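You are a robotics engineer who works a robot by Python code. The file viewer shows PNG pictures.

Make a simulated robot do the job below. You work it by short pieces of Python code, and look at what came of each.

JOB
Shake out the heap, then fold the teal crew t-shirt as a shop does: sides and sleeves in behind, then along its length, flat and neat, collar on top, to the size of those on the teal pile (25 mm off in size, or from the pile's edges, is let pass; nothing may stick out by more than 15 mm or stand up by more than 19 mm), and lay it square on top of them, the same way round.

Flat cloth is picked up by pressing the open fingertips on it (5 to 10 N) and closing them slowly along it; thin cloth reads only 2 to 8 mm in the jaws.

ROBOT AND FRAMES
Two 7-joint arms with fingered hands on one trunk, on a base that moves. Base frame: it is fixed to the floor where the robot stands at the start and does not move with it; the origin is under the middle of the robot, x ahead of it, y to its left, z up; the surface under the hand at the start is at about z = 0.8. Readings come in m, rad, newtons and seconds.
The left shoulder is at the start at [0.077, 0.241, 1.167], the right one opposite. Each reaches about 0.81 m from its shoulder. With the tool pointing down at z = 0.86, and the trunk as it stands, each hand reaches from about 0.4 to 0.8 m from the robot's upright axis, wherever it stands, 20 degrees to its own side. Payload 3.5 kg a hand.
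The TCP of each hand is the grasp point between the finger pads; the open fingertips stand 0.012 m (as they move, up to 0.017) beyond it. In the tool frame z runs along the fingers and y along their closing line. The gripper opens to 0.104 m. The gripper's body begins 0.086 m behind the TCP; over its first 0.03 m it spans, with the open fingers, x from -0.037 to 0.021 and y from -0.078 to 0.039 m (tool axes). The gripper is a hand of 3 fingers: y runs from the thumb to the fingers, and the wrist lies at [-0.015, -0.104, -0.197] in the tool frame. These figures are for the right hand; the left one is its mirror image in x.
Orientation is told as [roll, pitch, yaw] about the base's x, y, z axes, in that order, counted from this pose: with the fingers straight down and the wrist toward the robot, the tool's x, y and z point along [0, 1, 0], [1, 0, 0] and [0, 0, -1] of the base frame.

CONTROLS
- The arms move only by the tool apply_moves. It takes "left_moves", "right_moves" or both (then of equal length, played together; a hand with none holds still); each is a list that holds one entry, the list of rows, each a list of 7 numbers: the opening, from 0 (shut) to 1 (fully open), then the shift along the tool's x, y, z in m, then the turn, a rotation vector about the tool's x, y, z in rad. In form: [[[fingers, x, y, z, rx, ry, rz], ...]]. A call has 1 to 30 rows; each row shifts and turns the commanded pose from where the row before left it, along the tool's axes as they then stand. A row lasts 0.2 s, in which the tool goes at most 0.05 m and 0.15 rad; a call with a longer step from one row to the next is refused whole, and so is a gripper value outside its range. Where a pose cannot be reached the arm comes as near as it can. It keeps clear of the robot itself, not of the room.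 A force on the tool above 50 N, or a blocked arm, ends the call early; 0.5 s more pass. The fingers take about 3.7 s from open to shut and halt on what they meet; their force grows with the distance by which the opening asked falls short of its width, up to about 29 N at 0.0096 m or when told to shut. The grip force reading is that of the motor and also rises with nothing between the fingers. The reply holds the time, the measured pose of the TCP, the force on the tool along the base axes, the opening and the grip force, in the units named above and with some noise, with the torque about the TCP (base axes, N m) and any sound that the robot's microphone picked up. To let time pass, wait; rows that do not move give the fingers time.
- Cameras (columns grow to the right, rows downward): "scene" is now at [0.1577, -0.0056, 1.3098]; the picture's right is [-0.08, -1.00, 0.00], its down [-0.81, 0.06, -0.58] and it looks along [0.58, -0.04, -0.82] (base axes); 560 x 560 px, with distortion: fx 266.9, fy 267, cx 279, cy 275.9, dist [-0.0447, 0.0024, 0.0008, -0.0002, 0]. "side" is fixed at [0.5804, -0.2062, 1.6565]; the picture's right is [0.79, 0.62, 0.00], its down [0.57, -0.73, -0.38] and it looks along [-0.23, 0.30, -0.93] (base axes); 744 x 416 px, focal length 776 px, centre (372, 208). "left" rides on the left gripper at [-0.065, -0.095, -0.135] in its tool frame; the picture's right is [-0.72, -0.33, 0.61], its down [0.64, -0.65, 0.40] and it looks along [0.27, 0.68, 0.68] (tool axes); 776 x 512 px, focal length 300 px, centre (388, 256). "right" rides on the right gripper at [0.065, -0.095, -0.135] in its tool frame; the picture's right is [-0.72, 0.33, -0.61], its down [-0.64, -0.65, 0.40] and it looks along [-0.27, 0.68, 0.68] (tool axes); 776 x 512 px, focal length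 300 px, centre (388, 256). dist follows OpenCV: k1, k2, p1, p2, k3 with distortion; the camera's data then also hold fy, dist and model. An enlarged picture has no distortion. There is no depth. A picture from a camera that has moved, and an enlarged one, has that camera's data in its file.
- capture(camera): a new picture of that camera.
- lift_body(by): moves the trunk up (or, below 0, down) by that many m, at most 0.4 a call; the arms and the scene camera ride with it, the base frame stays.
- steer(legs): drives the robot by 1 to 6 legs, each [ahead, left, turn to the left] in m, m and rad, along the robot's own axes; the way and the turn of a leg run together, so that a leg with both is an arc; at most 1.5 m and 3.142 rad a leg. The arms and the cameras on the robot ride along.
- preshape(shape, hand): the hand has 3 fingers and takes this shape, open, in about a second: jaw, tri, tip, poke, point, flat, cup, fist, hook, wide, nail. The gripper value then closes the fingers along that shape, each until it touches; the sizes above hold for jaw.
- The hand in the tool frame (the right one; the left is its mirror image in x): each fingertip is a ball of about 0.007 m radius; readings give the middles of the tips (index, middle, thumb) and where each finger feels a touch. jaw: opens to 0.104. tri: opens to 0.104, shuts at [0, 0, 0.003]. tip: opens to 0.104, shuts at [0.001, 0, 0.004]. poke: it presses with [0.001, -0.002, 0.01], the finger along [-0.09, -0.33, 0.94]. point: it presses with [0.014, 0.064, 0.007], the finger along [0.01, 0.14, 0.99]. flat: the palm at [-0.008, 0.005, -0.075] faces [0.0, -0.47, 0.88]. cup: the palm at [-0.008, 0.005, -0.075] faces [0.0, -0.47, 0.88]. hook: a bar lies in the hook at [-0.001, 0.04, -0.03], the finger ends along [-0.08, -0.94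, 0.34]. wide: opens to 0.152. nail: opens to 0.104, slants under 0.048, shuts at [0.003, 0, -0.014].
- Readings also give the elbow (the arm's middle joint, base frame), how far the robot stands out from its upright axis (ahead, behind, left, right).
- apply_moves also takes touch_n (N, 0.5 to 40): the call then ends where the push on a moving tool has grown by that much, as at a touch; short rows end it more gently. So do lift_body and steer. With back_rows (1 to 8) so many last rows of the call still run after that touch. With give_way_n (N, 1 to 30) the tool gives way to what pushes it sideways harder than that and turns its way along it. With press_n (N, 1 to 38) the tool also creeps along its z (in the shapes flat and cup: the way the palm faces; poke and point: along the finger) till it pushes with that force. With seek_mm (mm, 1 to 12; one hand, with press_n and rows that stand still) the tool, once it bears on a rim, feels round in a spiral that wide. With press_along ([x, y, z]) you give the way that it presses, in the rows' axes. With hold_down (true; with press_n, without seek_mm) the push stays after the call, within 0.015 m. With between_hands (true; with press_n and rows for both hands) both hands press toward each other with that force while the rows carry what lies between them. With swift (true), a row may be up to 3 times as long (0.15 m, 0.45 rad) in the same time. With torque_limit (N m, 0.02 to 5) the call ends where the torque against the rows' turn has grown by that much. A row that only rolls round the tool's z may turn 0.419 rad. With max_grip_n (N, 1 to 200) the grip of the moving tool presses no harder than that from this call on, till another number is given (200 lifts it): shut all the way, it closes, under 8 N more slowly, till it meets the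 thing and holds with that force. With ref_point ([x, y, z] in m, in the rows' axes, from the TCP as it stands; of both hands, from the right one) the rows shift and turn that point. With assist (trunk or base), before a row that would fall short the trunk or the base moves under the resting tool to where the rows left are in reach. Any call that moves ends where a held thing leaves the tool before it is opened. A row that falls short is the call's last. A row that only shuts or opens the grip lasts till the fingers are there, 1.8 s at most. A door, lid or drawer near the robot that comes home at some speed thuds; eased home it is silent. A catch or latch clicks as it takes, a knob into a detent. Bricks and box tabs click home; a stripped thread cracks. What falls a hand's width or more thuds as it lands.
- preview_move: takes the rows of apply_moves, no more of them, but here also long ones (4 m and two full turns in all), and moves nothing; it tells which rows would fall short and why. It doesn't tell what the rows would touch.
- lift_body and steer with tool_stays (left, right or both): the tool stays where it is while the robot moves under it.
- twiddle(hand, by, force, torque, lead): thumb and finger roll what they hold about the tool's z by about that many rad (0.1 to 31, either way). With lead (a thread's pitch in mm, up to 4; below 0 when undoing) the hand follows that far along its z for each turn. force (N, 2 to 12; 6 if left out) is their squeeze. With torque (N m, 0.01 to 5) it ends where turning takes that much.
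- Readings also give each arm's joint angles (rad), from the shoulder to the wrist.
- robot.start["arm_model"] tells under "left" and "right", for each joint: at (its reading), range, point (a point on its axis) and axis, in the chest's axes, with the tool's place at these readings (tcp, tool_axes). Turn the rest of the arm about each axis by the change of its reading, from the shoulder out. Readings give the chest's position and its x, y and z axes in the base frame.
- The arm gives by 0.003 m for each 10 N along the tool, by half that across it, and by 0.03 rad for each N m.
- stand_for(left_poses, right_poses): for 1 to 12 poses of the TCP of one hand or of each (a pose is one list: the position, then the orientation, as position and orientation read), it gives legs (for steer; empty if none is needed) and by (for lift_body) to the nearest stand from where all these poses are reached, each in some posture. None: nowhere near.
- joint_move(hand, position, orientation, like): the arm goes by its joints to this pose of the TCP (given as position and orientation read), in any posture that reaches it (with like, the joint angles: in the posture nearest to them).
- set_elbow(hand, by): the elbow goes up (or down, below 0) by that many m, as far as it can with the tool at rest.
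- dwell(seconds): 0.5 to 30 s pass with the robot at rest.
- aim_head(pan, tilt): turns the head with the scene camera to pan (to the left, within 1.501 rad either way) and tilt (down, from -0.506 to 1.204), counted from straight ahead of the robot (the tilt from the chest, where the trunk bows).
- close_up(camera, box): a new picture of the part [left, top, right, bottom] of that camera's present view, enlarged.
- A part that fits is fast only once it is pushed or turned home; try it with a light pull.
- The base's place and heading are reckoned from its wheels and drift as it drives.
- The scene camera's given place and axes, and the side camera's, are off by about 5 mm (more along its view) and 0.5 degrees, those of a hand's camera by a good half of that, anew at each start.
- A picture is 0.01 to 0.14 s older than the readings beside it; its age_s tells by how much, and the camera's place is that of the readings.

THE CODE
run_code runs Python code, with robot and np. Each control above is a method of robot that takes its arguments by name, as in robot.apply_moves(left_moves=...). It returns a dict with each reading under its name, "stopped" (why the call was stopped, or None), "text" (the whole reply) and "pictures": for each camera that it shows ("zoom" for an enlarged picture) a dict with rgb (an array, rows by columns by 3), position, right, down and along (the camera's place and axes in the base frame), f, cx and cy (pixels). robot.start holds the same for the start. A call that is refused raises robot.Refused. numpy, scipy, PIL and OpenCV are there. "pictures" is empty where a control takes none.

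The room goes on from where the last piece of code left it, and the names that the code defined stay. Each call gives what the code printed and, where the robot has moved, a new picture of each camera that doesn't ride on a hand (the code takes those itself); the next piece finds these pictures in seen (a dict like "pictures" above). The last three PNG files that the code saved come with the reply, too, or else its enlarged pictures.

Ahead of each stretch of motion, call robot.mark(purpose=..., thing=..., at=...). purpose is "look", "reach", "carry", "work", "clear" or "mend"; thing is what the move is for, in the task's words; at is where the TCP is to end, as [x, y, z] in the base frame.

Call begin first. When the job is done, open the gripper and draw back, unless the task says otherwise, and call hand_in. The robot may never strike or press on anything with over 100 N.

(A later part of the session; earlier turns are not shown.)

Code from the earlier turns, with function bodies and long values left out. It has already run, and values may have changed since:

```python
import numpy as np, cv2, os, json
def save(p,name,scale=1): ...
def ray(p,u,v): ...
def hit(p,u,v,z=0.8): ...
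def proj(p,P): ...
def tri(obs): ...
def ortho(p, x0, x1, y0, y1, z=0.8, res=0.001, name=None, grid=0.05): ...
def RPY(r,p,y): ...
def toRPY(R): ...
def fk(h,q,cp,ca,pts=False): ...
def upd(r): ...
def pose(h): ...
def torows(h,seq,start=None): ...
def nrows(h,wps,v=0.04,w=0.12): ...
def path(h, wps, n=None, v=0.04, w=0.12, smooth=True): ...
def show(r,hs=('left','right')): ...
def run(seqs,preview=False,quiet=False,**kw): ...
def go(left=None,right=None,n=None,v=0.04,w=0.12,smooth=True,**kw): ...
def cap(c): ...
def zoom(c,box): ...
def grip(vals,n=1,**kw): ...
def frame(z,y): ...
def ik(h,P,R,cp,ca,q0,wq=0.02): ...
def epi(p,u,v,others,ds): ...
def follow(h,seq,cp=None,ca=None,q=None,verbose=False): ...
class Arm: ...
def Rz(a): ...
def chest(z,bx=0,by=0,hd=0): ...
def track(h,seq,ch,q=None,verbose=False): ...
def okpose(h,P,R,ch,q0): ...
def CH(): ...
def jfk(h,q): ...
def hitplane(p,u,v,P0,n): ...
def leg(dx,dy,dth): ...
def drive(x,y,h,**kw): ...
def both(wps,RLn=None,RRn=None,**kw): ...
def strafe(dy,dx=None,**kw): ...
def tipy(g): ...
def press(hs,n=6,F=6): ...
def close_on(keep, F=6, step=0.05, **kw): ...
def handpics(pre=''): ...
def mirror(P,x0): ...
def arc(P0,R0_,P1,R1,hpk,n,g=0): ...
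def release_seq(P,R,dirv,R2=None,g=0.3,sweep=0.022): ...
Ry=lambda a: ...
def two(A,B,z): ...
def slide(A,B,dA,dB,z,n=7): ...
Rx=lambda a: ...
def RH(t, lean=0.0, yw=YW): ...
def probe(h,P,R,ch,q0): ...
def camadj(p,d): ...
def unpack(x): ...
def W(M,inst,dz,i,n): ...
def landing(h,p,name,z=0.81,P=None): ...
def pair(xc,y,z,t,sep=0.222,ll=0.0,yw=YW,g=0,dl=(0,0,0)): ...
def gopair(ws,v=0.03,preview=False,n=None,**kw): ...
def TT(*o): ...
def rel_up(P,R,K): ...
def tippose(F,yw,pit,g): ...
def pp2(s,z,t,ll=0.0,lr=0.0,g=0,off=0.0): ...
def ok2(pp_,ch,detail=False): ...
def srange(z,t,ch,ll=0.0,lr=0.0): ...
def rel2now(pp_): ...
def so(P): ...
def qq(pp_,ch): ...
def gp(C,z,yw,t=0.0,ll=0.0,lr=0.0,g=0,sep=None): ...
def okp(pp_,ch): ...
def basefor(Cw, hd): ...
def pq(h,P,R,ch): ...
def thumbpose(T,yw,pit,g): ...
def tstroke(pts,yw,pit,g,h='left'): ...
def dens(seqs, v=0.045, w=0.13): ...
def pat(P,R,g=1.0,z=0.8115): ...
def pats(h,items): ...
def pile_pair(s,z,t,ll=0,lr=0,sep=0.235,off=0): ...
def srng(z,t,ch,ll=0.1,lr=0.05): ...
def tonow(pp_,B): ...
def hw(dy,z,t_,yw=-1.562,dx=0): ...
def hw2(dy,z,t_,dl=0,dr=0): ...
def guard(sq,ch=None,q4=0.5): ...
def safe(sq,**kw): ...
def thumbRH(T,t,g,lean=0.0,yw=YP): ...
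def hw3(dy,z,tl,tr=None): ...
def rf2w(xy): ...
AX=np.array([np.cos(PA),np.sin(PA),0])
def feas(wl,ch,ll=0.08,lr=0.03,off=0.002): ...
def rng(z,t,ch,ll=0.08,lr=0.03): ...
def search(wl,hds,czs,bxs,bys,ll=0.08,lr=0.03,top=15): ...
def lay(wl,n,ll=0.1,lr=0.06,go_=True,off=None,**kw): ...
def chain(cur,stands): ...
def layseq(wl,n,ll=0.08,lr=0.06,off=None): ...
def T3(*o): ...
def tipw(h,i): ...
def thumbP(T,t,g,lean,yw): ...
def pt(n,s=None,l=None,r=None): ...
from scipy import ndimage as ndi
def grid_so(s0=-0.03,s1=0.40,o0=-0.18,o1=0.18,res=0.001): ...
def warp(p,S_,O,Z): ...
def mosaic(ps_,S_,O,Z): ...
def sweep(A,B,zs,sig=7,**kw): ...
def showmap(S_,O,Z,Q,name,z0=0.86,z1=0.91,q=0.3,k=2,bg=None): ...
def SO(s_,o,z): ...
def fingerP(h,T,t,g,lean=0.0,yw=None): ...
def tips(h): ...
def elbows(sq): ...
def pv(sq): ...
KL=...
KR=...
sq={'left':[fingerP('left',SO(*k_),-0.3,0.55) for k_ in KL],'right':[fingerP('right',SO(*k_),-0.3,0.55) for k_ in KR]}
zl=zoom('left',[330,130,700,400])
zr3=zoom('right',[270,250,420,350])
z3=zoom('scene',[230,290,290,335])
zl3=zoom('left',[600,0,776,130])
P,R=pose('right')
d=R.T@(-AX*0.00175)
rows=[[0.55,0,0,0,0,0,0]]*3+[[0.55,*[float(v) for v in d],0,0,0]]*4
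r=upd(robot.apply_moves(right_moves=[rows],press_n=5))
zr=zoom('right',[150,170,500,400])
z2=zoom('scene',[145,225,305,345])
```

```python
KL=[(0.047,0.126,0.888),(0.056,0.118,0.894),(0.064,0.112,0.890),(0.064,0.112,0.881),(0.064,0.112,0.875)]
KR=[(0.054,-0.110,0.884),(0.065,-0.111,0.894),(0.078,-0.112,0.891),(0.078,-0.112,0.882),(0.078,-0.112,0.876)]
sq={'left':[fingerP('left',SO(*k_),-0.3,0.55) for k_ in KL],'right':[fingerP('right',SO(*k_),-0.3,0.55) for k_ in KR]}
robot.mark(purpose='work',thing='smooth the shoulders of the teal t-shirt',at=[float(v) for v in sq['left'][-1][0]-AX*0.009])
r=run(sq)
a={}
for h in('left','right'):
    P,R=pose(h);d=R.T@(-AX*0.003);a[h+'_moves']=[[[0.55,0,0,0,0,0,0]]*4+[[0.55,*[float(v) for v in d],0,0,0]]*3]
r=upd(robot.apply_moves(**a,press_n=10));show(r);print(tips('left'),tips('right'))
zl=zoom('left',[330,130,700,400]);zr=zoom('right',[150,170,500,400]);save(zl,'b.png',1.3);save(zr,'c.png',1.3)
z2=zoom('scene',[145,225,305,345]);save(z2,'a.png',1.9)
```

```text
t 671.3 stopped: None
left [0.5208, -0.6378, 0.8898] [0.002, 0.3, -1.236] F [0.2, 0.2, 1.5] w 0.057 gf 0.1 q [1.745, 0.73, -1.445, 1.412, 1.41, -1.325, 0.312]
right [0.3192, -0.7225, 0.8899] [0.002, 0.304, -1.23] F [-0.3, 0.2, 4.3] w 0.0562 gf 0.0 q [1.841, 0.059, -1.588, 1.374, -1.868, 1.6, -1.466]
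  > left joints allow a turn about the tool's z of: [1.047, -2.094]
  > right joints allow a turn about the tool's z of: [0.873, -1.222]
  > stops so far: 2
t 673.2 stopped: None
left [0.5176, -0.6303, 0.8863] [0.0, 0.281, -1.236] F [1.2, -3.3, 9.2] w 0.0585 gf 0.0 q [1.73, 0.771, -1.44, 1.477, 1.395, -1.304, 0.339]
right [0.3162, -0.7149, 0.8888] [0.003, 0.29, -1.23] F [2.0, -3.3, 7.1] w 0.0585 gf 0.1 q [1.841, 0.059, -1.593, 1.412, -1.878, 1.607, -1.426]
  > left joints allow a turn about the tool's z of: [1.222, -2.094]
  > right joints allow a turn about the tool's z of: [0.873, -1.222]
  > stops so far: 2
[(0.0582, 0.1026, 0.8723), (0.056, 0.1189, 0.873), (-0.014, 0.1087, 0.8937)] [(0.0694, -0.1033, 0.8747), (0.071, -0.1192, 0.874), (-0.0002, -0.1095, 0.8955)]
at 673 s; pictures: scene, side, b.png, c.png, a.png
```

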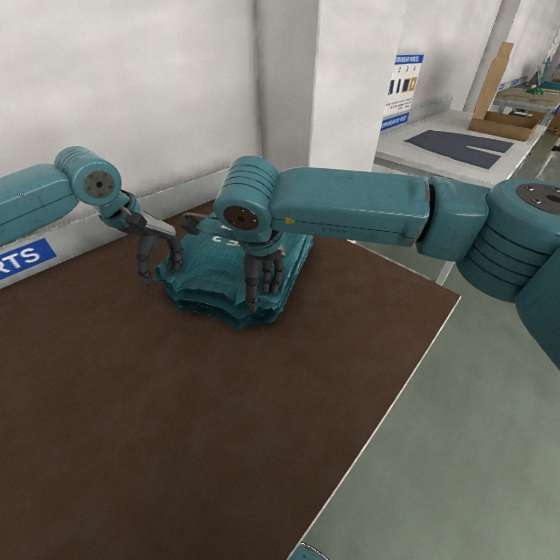

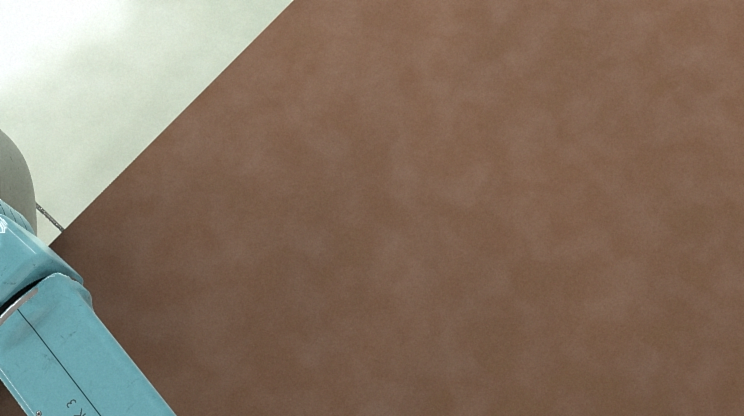

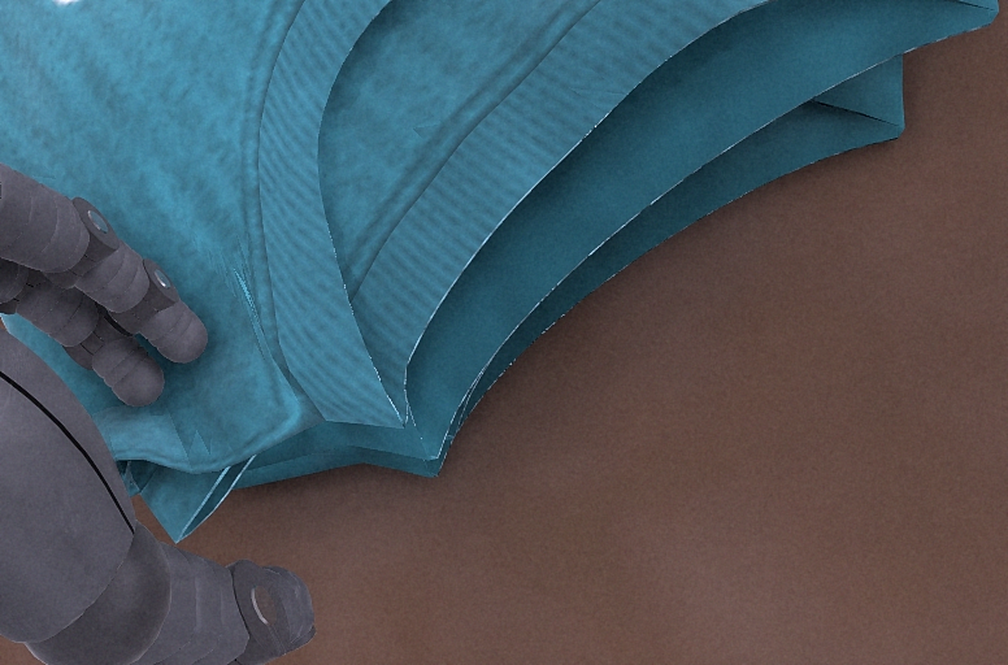

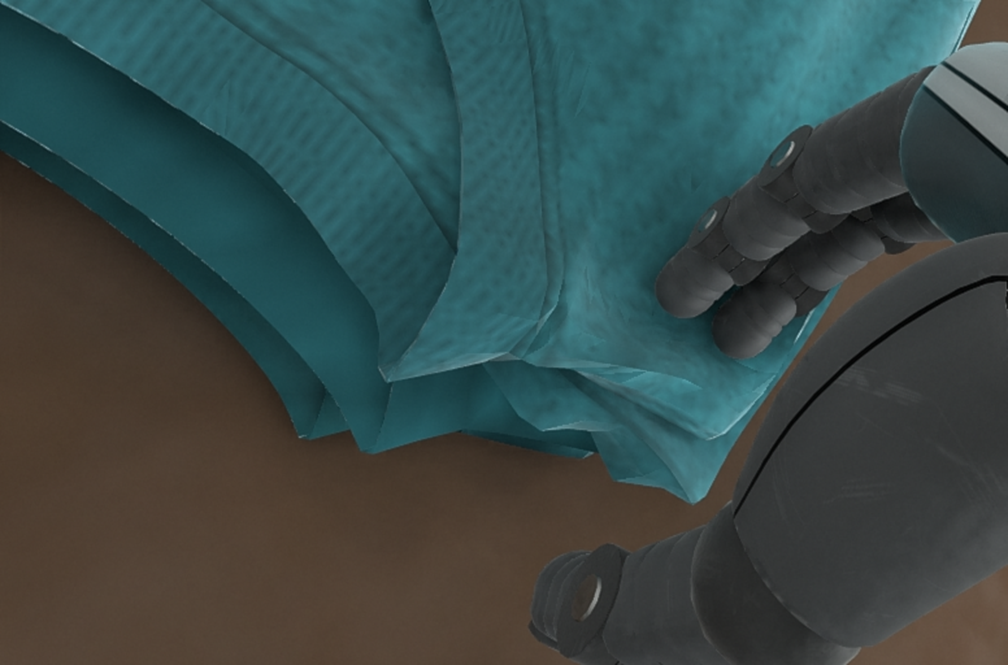

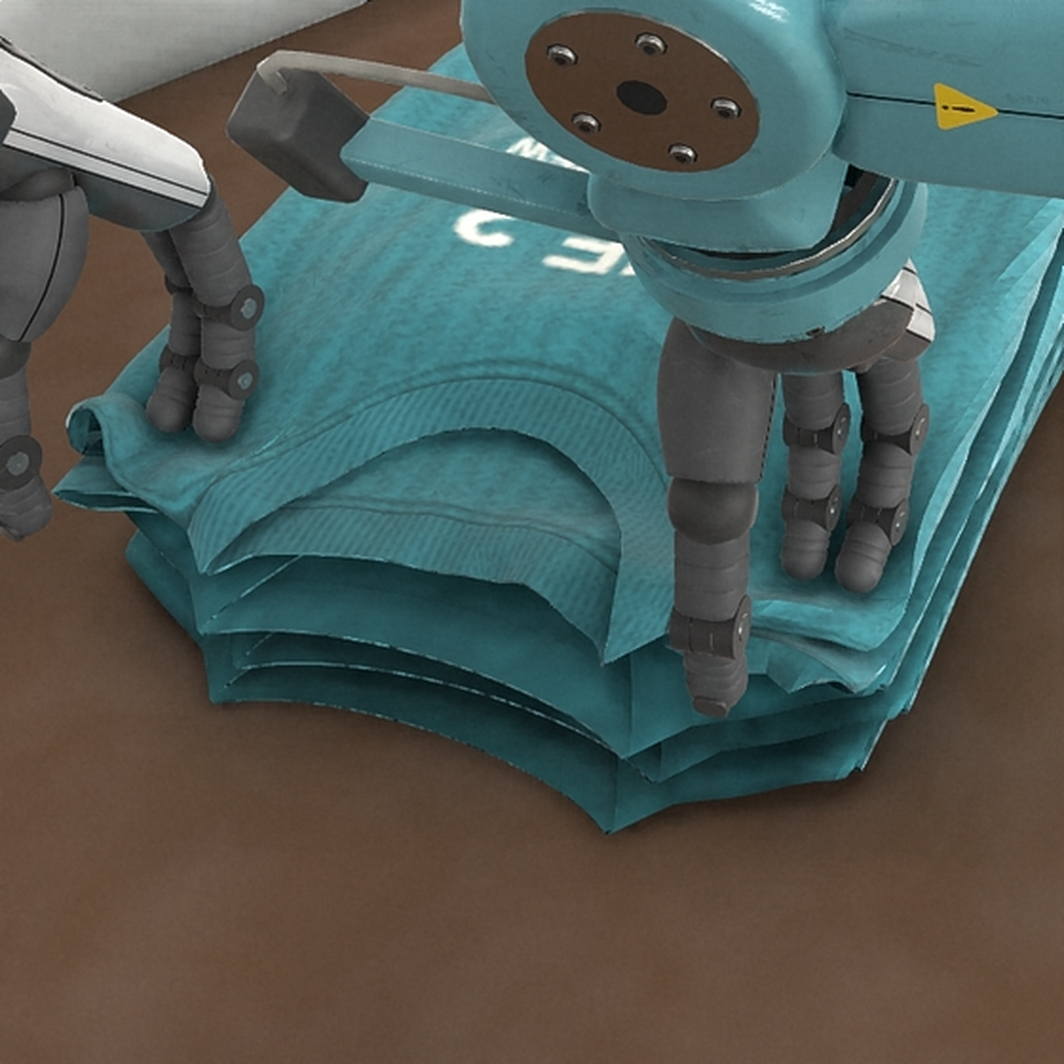

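```python
S,L_,R_=(z2,1.9),(zl,1.3),(zr,1.3)
pt('neck tip L',(204,573),(403,428),None)
pt('neck tip R',(604,664),None,(386,380))
pt('hem corner L',(53,494),(177,542),None)
pt('shoulder L mid',(140,492),(200,471),None)
pt('hem corner R',(853,696),None,(696,503))
pt('hem R2',(788,692),None,(616,481))
pt('shoulder R',(874,650),None,(712,438))
ps=cap('scene');pl=cap('left');pr=cap('right')
S_,O=grid_so(-0.02,0.14,-0.17,0.17,0.0004)
a,_=mosaic([pl,zl],S_,O,0.867);b,_=mosaic([pr,zr],S_,O,0.867)
im=np.vstack([a,b]).copy()
for j in(0,1):
    for s_ in np.arange(0,0.1,0.01):
        r_=int(np.argmin(abs(S_[:,0]-s_)))+j*len(a);ov=im.copy();cv2.line(ov,(0,r_),(im.shape[1],r_),(255,255,0),1);im=cv2.addWeighted(ov,0.2,im,0.8,0);cv2.putText(im,'%.2f'%s_,(400,r_),cv2.FONT_HERSHEY_SIMPLEX,0.4,(255,255,0),1,cv2.LINE_AA)
save(im,'a.png',1.4)
```

```text
neck tip L             (0.0072, 0.0736, 0.8604) [0.0009 0.0009]
neck tip R             (0.0146, -0.0638, 0.867) [0.0005 0.0005]
hem corner L           (0.019, 0.1415, 0.8609) [0.0006 0.0006]
shoulder L mid         (0.0367, 0.1286, 0.8491) [0.0034 0.0034]
hem corner R           (0.0326, -0.1359, 0.8649) [0.001 0.001]
hem R2                 (0.0267, -0.1172, 0.8641) [0.0001 0.0001]
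shoulder R             (0.0501, -0.1338, 0.8629) [0.0013 0.0013]
at 673 s; pictures: a.png
```

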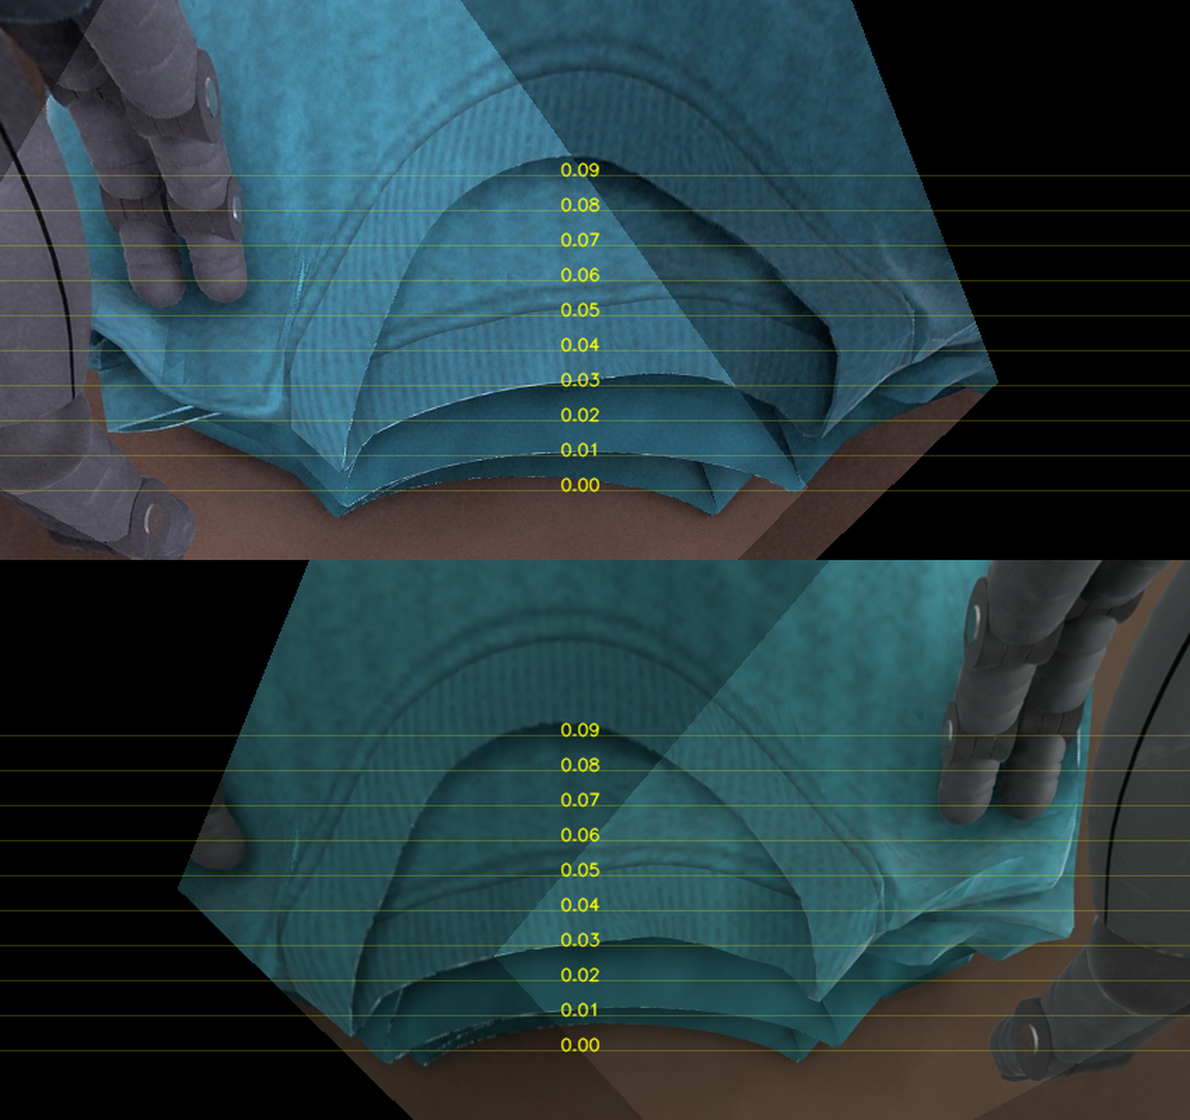

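```python
a={}
for h,dd in(('left',0.001),('right',0.0025)):
    P,R=pose(h);d=R.T@(-AX*dd);a[h+'_moves']=[[[0.55,0,0,0,0,0,0]]*1+[[0.55,*[float(v) for v in d],0,0,0]]*4]
robot.mark(purpose='work',thing='smooth the shoulders of the teal t-shirt',at=[float(v) for v in pose('right')[0]-AX*0.01])
r=upd(robot.apply_moves(**a,press_n=10));show(r);print(tips('left'),tips('right'))
def neckview(name='a.png',z=0.867):
    global pl,pr,zl,zr,z2
    zl=zoom('left',[330,130,700,400]);zr=zoom('right',[150,170,500,400]);z2=zoom('scene',[145,225,305,345])
    pl=cap('left');pr=cap('right')
    S_,O=grid_so(-0.02,0.14,-0.17,0.17,0.0004)
    a,_=mosaic([pl,zl],S_,O,z);b,_=mosaic([pr,zr],S_,O,z)
    im=np.vstack([a,b]).copy()
    for j in(0,1):
        for s_ in np.arange(0,0.1,0.01):
            r_=int(np.argmin(abs(S_[:,0]-s_)))+j*len(a);ov=im.copy();cv2.line(ov,(0,r_),(im.shape[1],r_),(255,255,0),1);im=cv2.addWeighted(ov,0.2,im,0.8,0);cv2.putText(im,'%.2f'%s_,(400,r_),cv2.FONT_HERSHEY_SIMPLEX,0.4,(255,255,0),1,cv2.LINE_AA)
    save(im,name,1.4)
neckview();save(z2,'b.png',1.9);save(zr,'c.png',1.3)
```

```text
t 674.7 stopped: None
left [0.5162, -0.6258, 0.8854] [0.0, 0.283, -1.236] F [0.5, -2.6, 9.3] w 0.057 gf 0.0 q [1.726, 0.787, -1.438, 1.499, 1.393, -1.306, 0.347]
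right [0.3128, -0.7057, 0.8873] [0.003, 0.29, -1.232] F [1.0, -4.1, 6.9] w 0.0577 gf 0.2 q [1.84, 0.058, -1.593, 1.443, -1.878, 1.618, -1.393]
  > left joints allow a turn about the tool's z of: [1.222, -2.094]
  > right joints allow a turn about the tool's z of: [0.873, -1.396]
  > stops so far: 2
[(0.0493, 0.1022, 0.8721), (0.0513, 0.119, 0.872), (-0.0187, 0.1089, 0.8929)] [(0.0596, -0.1035, 0.8732), (0.0592, -0.1206, 0.8726), (-0.0101, -0.1095, 0.894)]
at 675 s; pictures: scene, side, a.png, b.png, c.png
```

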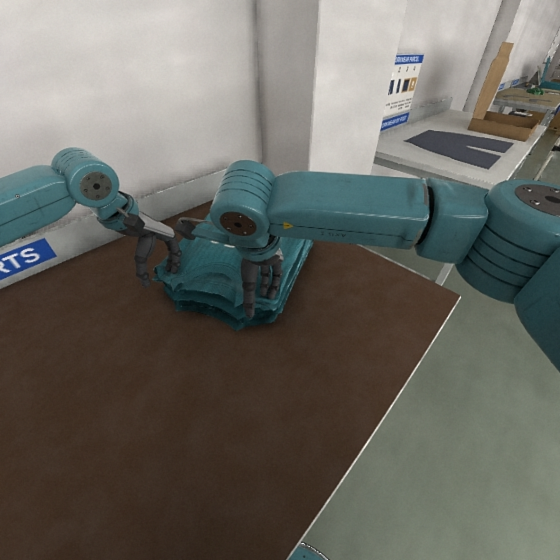

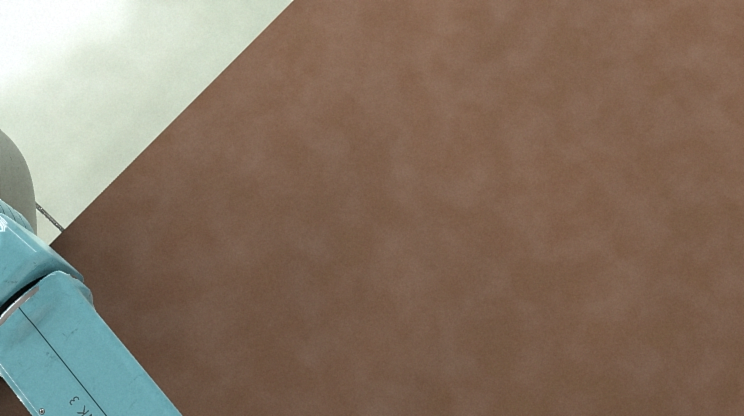

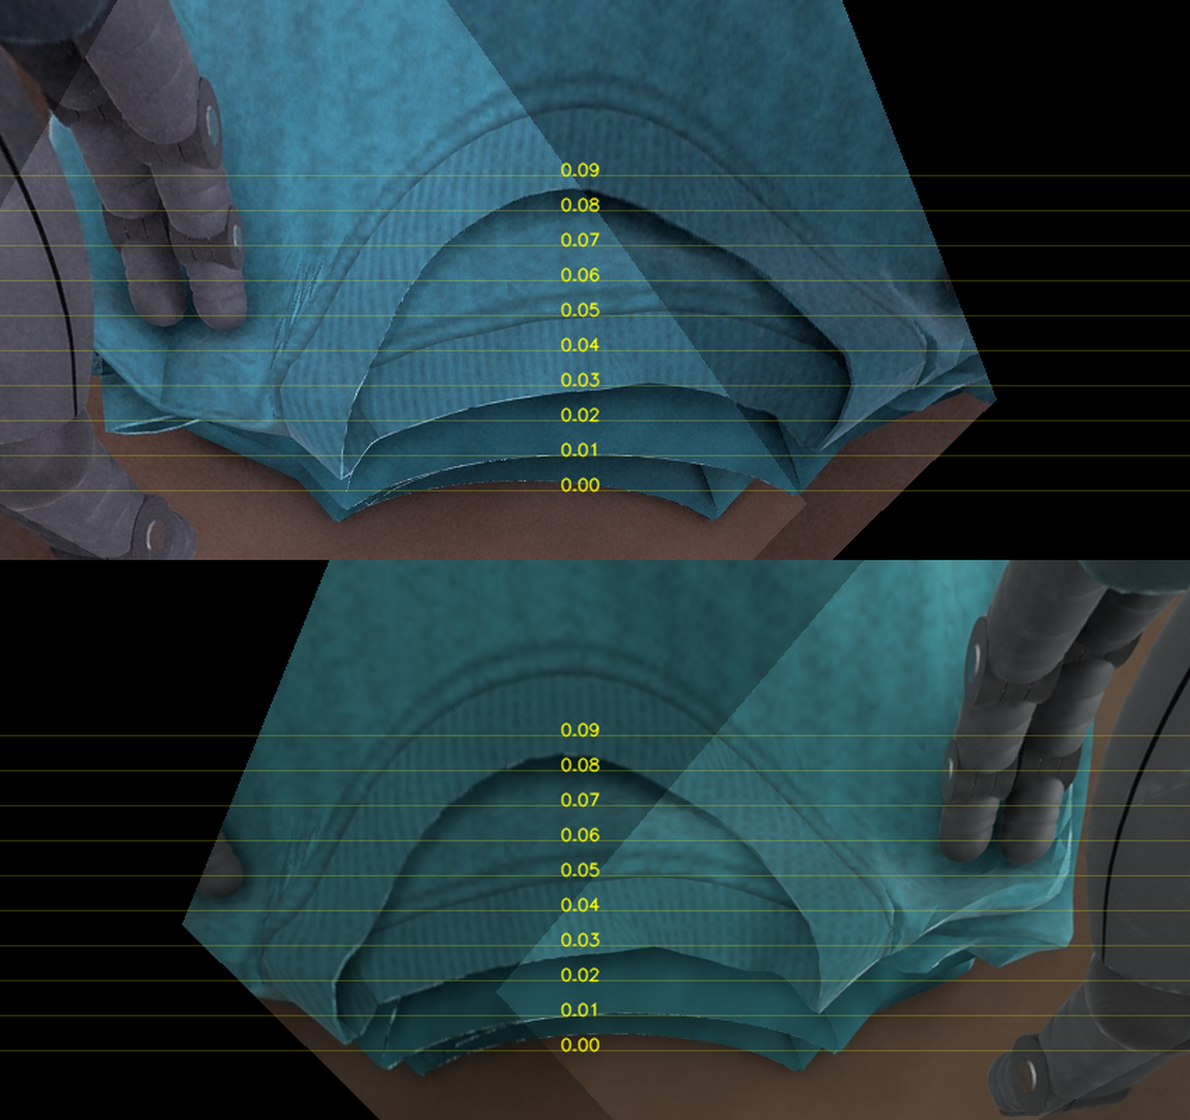

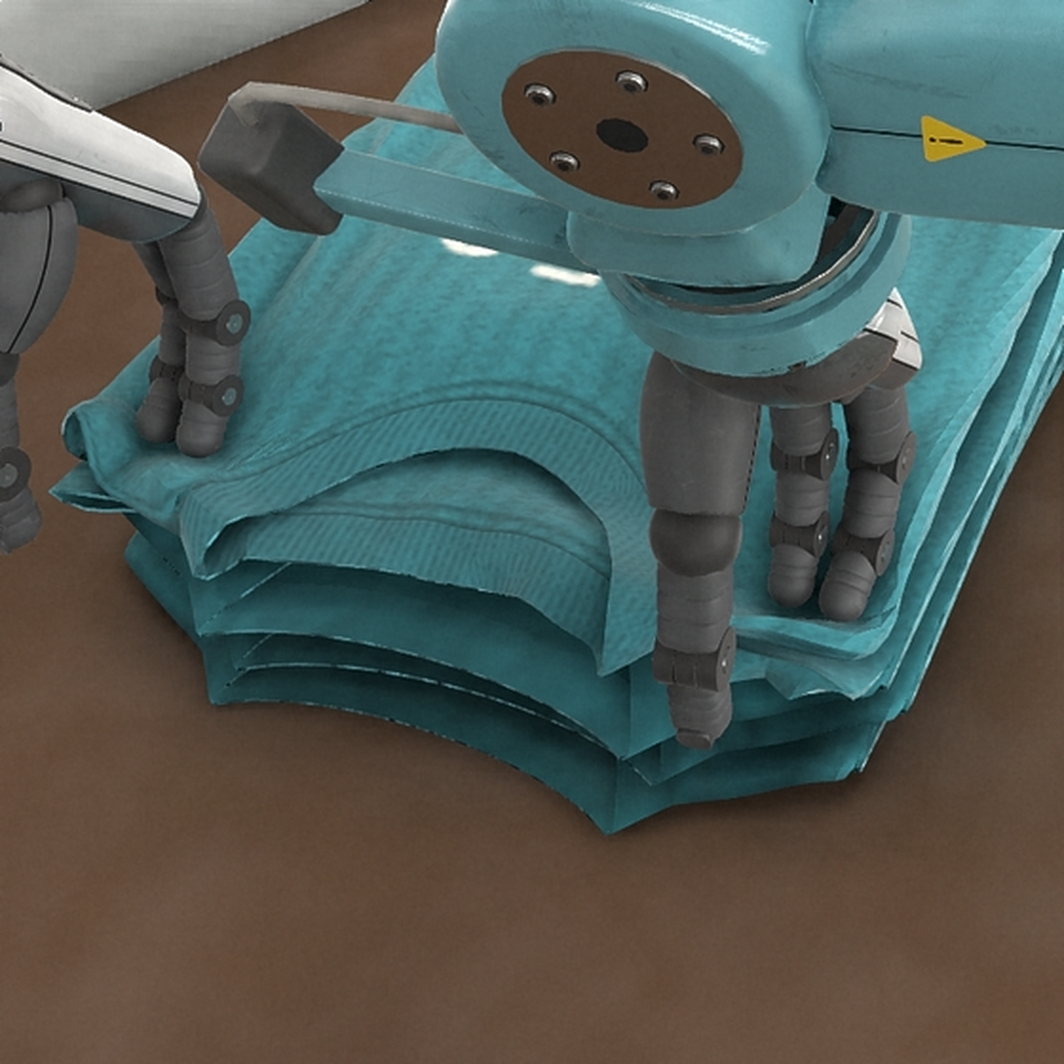

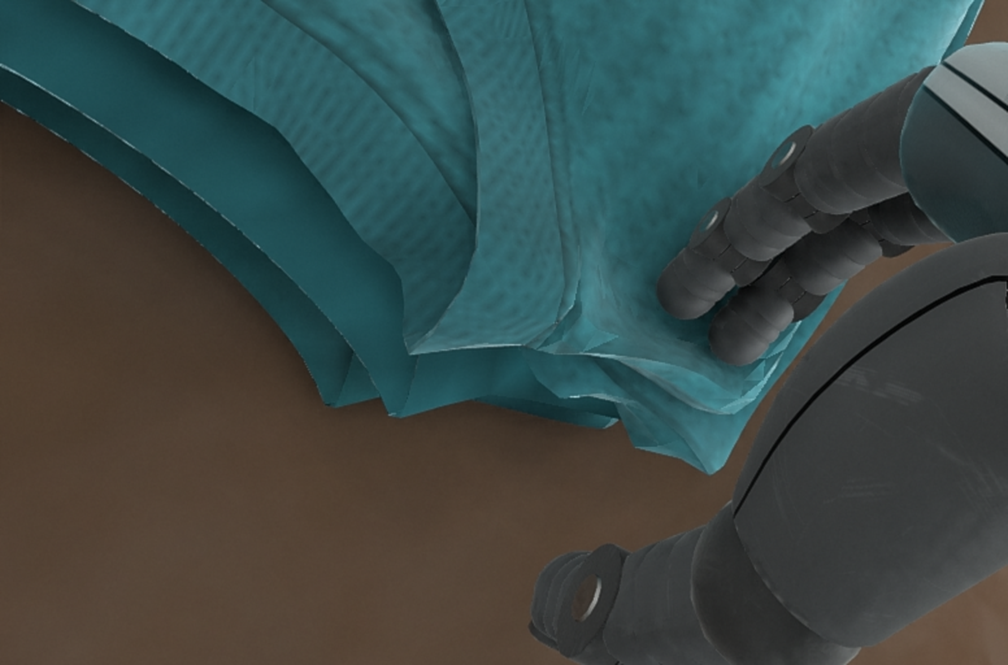

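```python
KL=[(0.0505,0.1105,0.879),(0.049,0.110,0.890),(0.040,0.105,0.894),(0.036,0.103,0.886),(0.036,0.103,0.877),(0.036,0.103,0.8715),(0.036,0.103,0.870),(0.036,0.103,0.870),(0.036,0.103,0.880),(0.04,0.103,0.90)]
KR=[(0.0595,-0.112,0.880),(0.058,-0.111,0.891),(0.050,-0.107,0.895),(0.047,-0.105,0.887),(0.047,-0.105,0.878),(0.047,-0.105,0.8725),(0.047,-0.105,0.871),(0.047,-0.105,0.871),(0.047,-0.105,0.881),(0.05,-0.105,0.90)]
sq={'left':[fingerP('left',SO(*k_),-0.3,0.55) for k_ in KL],'right':[fingerP('right',SO(*k_),-0.3,0.55) for k_ in KR]}
for h,sg in(('left',1),('right',-1)):
    for s_,z,t in((0.06,0.92,-0.27),(0.085,0.94,-0.22),(0.115,0.955,-0.16),(0.145,0.965,-0.1),(0.17,0.97,-0.05)):
        sq[h].append(fingerP(h,SO(s_,0.003+sg*0.107,z),t,0.55,0.03 if h=='left' else 0))
if pv(sq):
    robot.mark(purpose='work',thing='pat the shoulders of the teal t-shirt flat',at=[float(v) for v in sq['left'][6][0]])
    r=run({h:sq[h][:10] for h in sq},quiet=True)
    robot.mark(purpose='reach',thing='body of the folded teal t-shirt',at=[float(v) for v in sq['left'][-1][0]])
    r=run({h:sq[h][10:] for h in sq})
    pl=cap('left');pr=cap('right');save(pl,'b.png',1.3);save(pr,'c.png',1.3)
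    z2=zoom('scene',[140,170,340,370]);save(z2,'a.png',1.9)
```

```text
left rows 15 err 0.0001 min q4 1.07 margin 0.64
right rows 15 err 0.0002 min q4 1.14 margin 0.39
left lowest elbow 1.087
right lowest elbow 1.124
every row is in reach
t 679.4 stopped: None
left [0.5535, -0.7363, 0.9753] [0.033, 0.054, -1.239] F [-0.5, 0.7, 0.7] w 0.0573 gf 0.1 q [1.847, 0.503, -1.347, 1.061, 1.351, -1.229, 0.175]
right [0.3566, -0.8052, 0.9762] [0.0, 0.054, -1.227] F [-0.3, 0.8, -0.7] w 0.0573 gf 0.2 q [2.007, 0.007, -1.609, 1.138, -1.957, 1.574, -1.663]
  > left joints allow a turn about the tool's z of: [0.524, -1.396]
  > right joints allow a turn about the tool's z of: [0.524, -1.047]
  > stops so far: 2
at 679 s; pictures: scene, side, b.png, c.png, a.png
```

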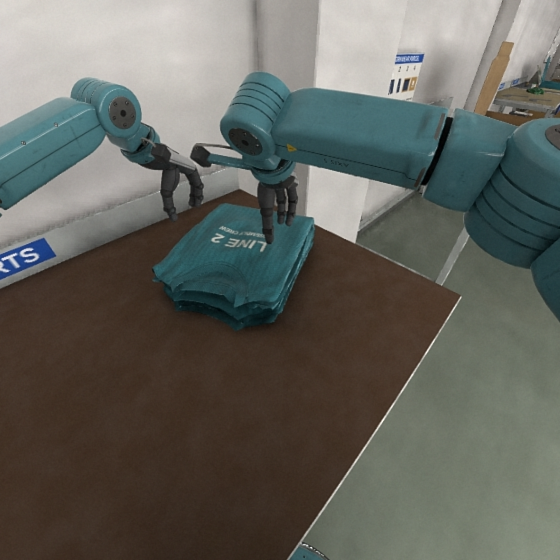

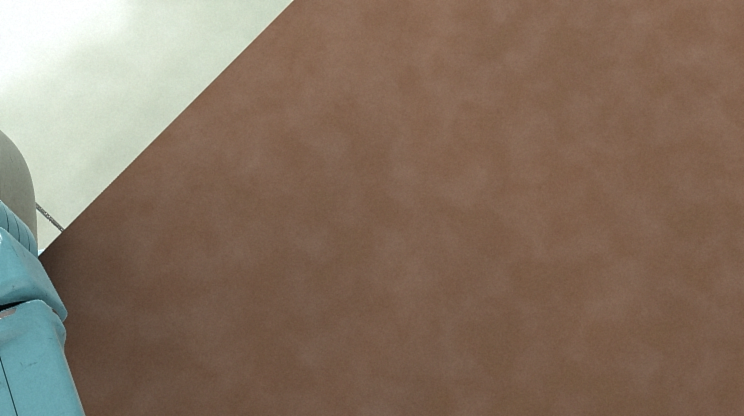

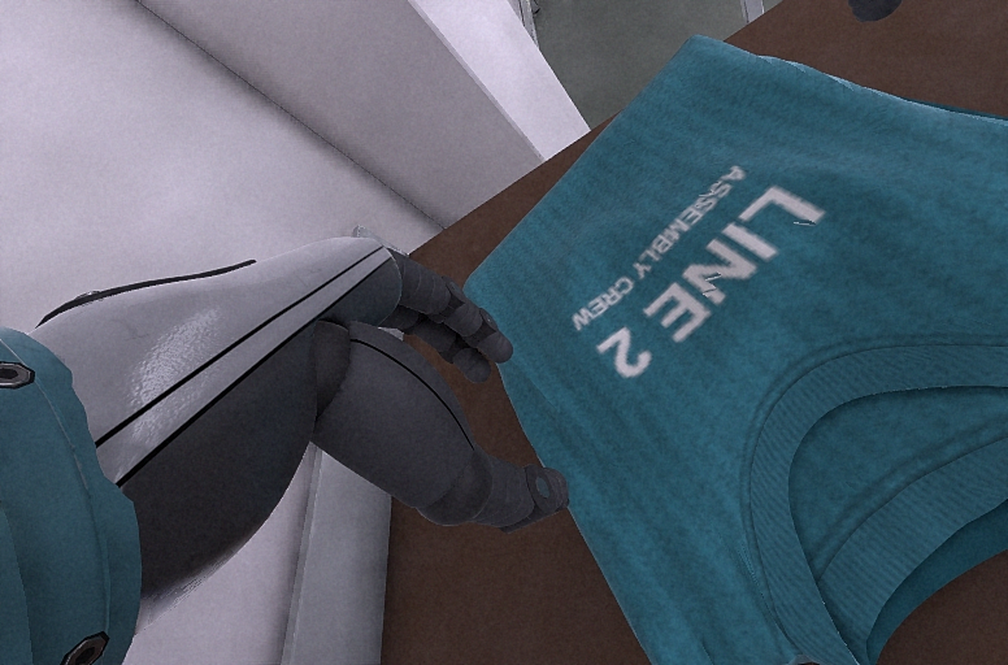

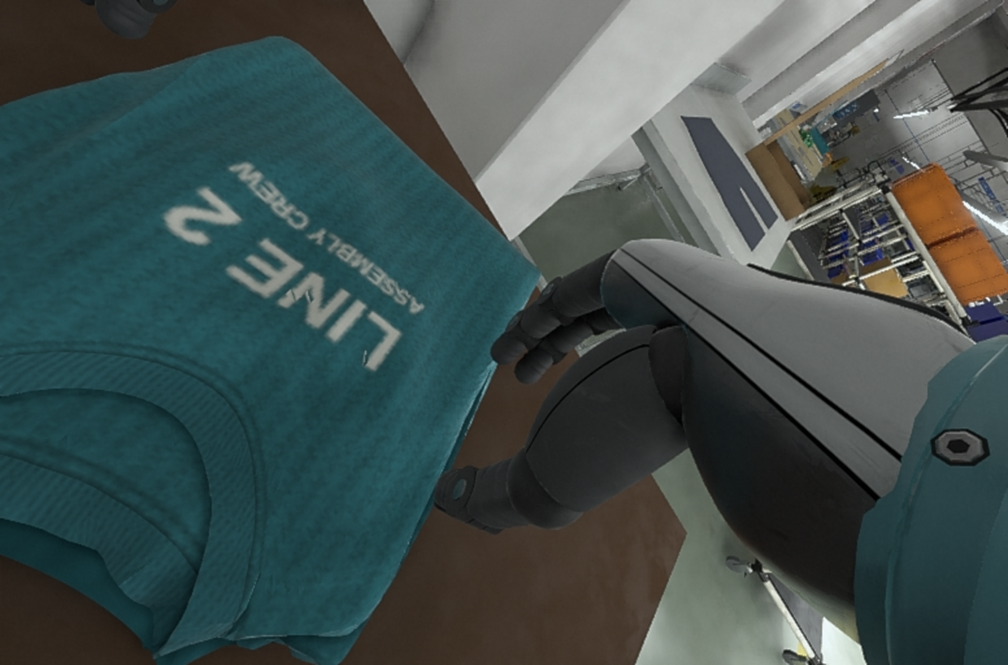

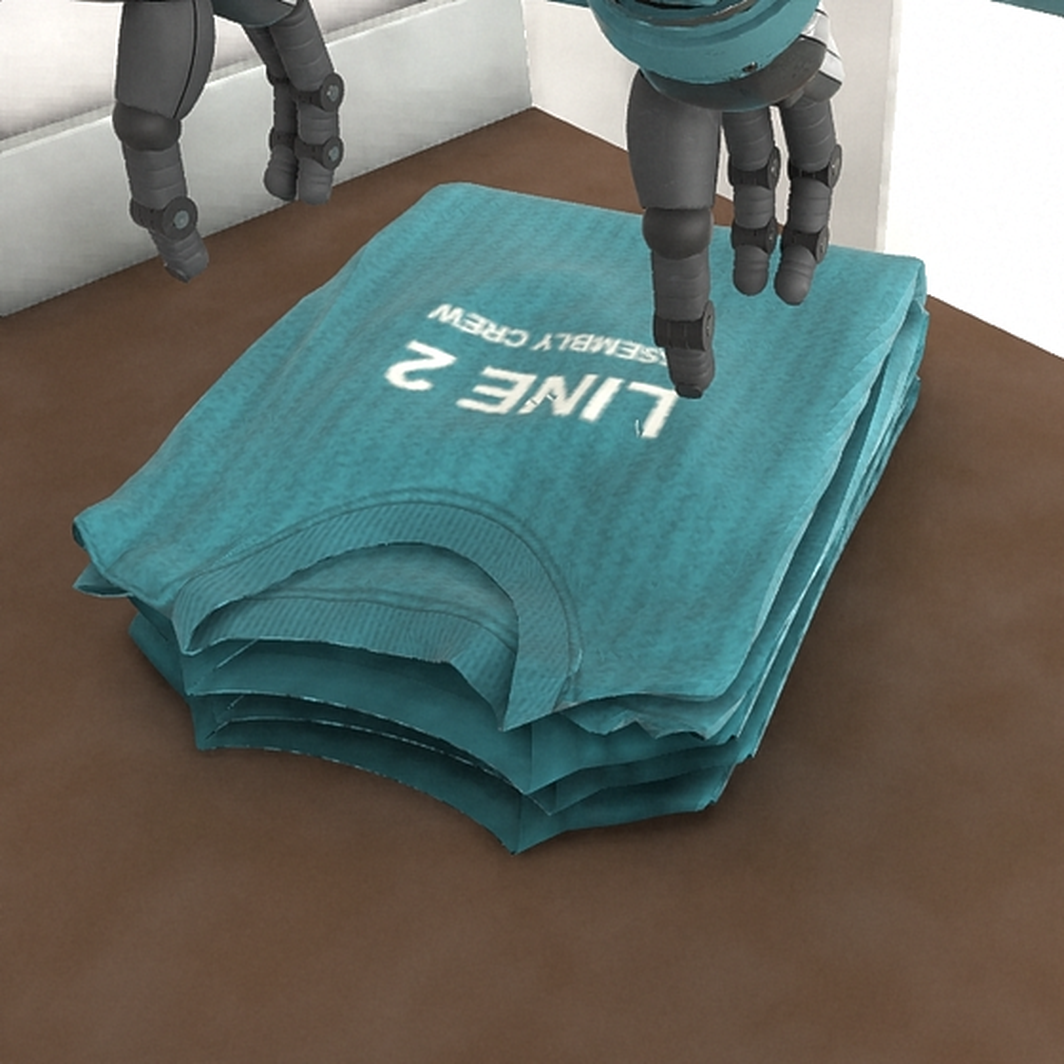

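```python
zl=zoom('left',[340,10,776,512]);zr=zoom('right',[0,10,440,512])
zl2=zoom('left',[350,10,680,240]);zr2=zoom('right',[100,10,430,240])
zl3=zoom('left',[360,200,776,480]);zr3=zoom('right',[0,200,400,480])
A_=[pl,zl3,zl2];B_=[pr,zr3,zr2]
S_,O,Z,Q=sweep(A_,B_,np.arange(0.85,0.915,0.001))
Zs=ndi.median_filter(np.where(Q>0.3,Z,0.885),25);bg,_=mosaic(B_,S_,O,ndi.gaussian_filter(Zs,8))
showmap(S_,O,Z,Q,'a.png',bg=bg)
save(zl2,'b.png',1.4);save(zr2,'c.png',1.4)
```

```text
at 679 s; pictures: a.png, b.png, c.png
```

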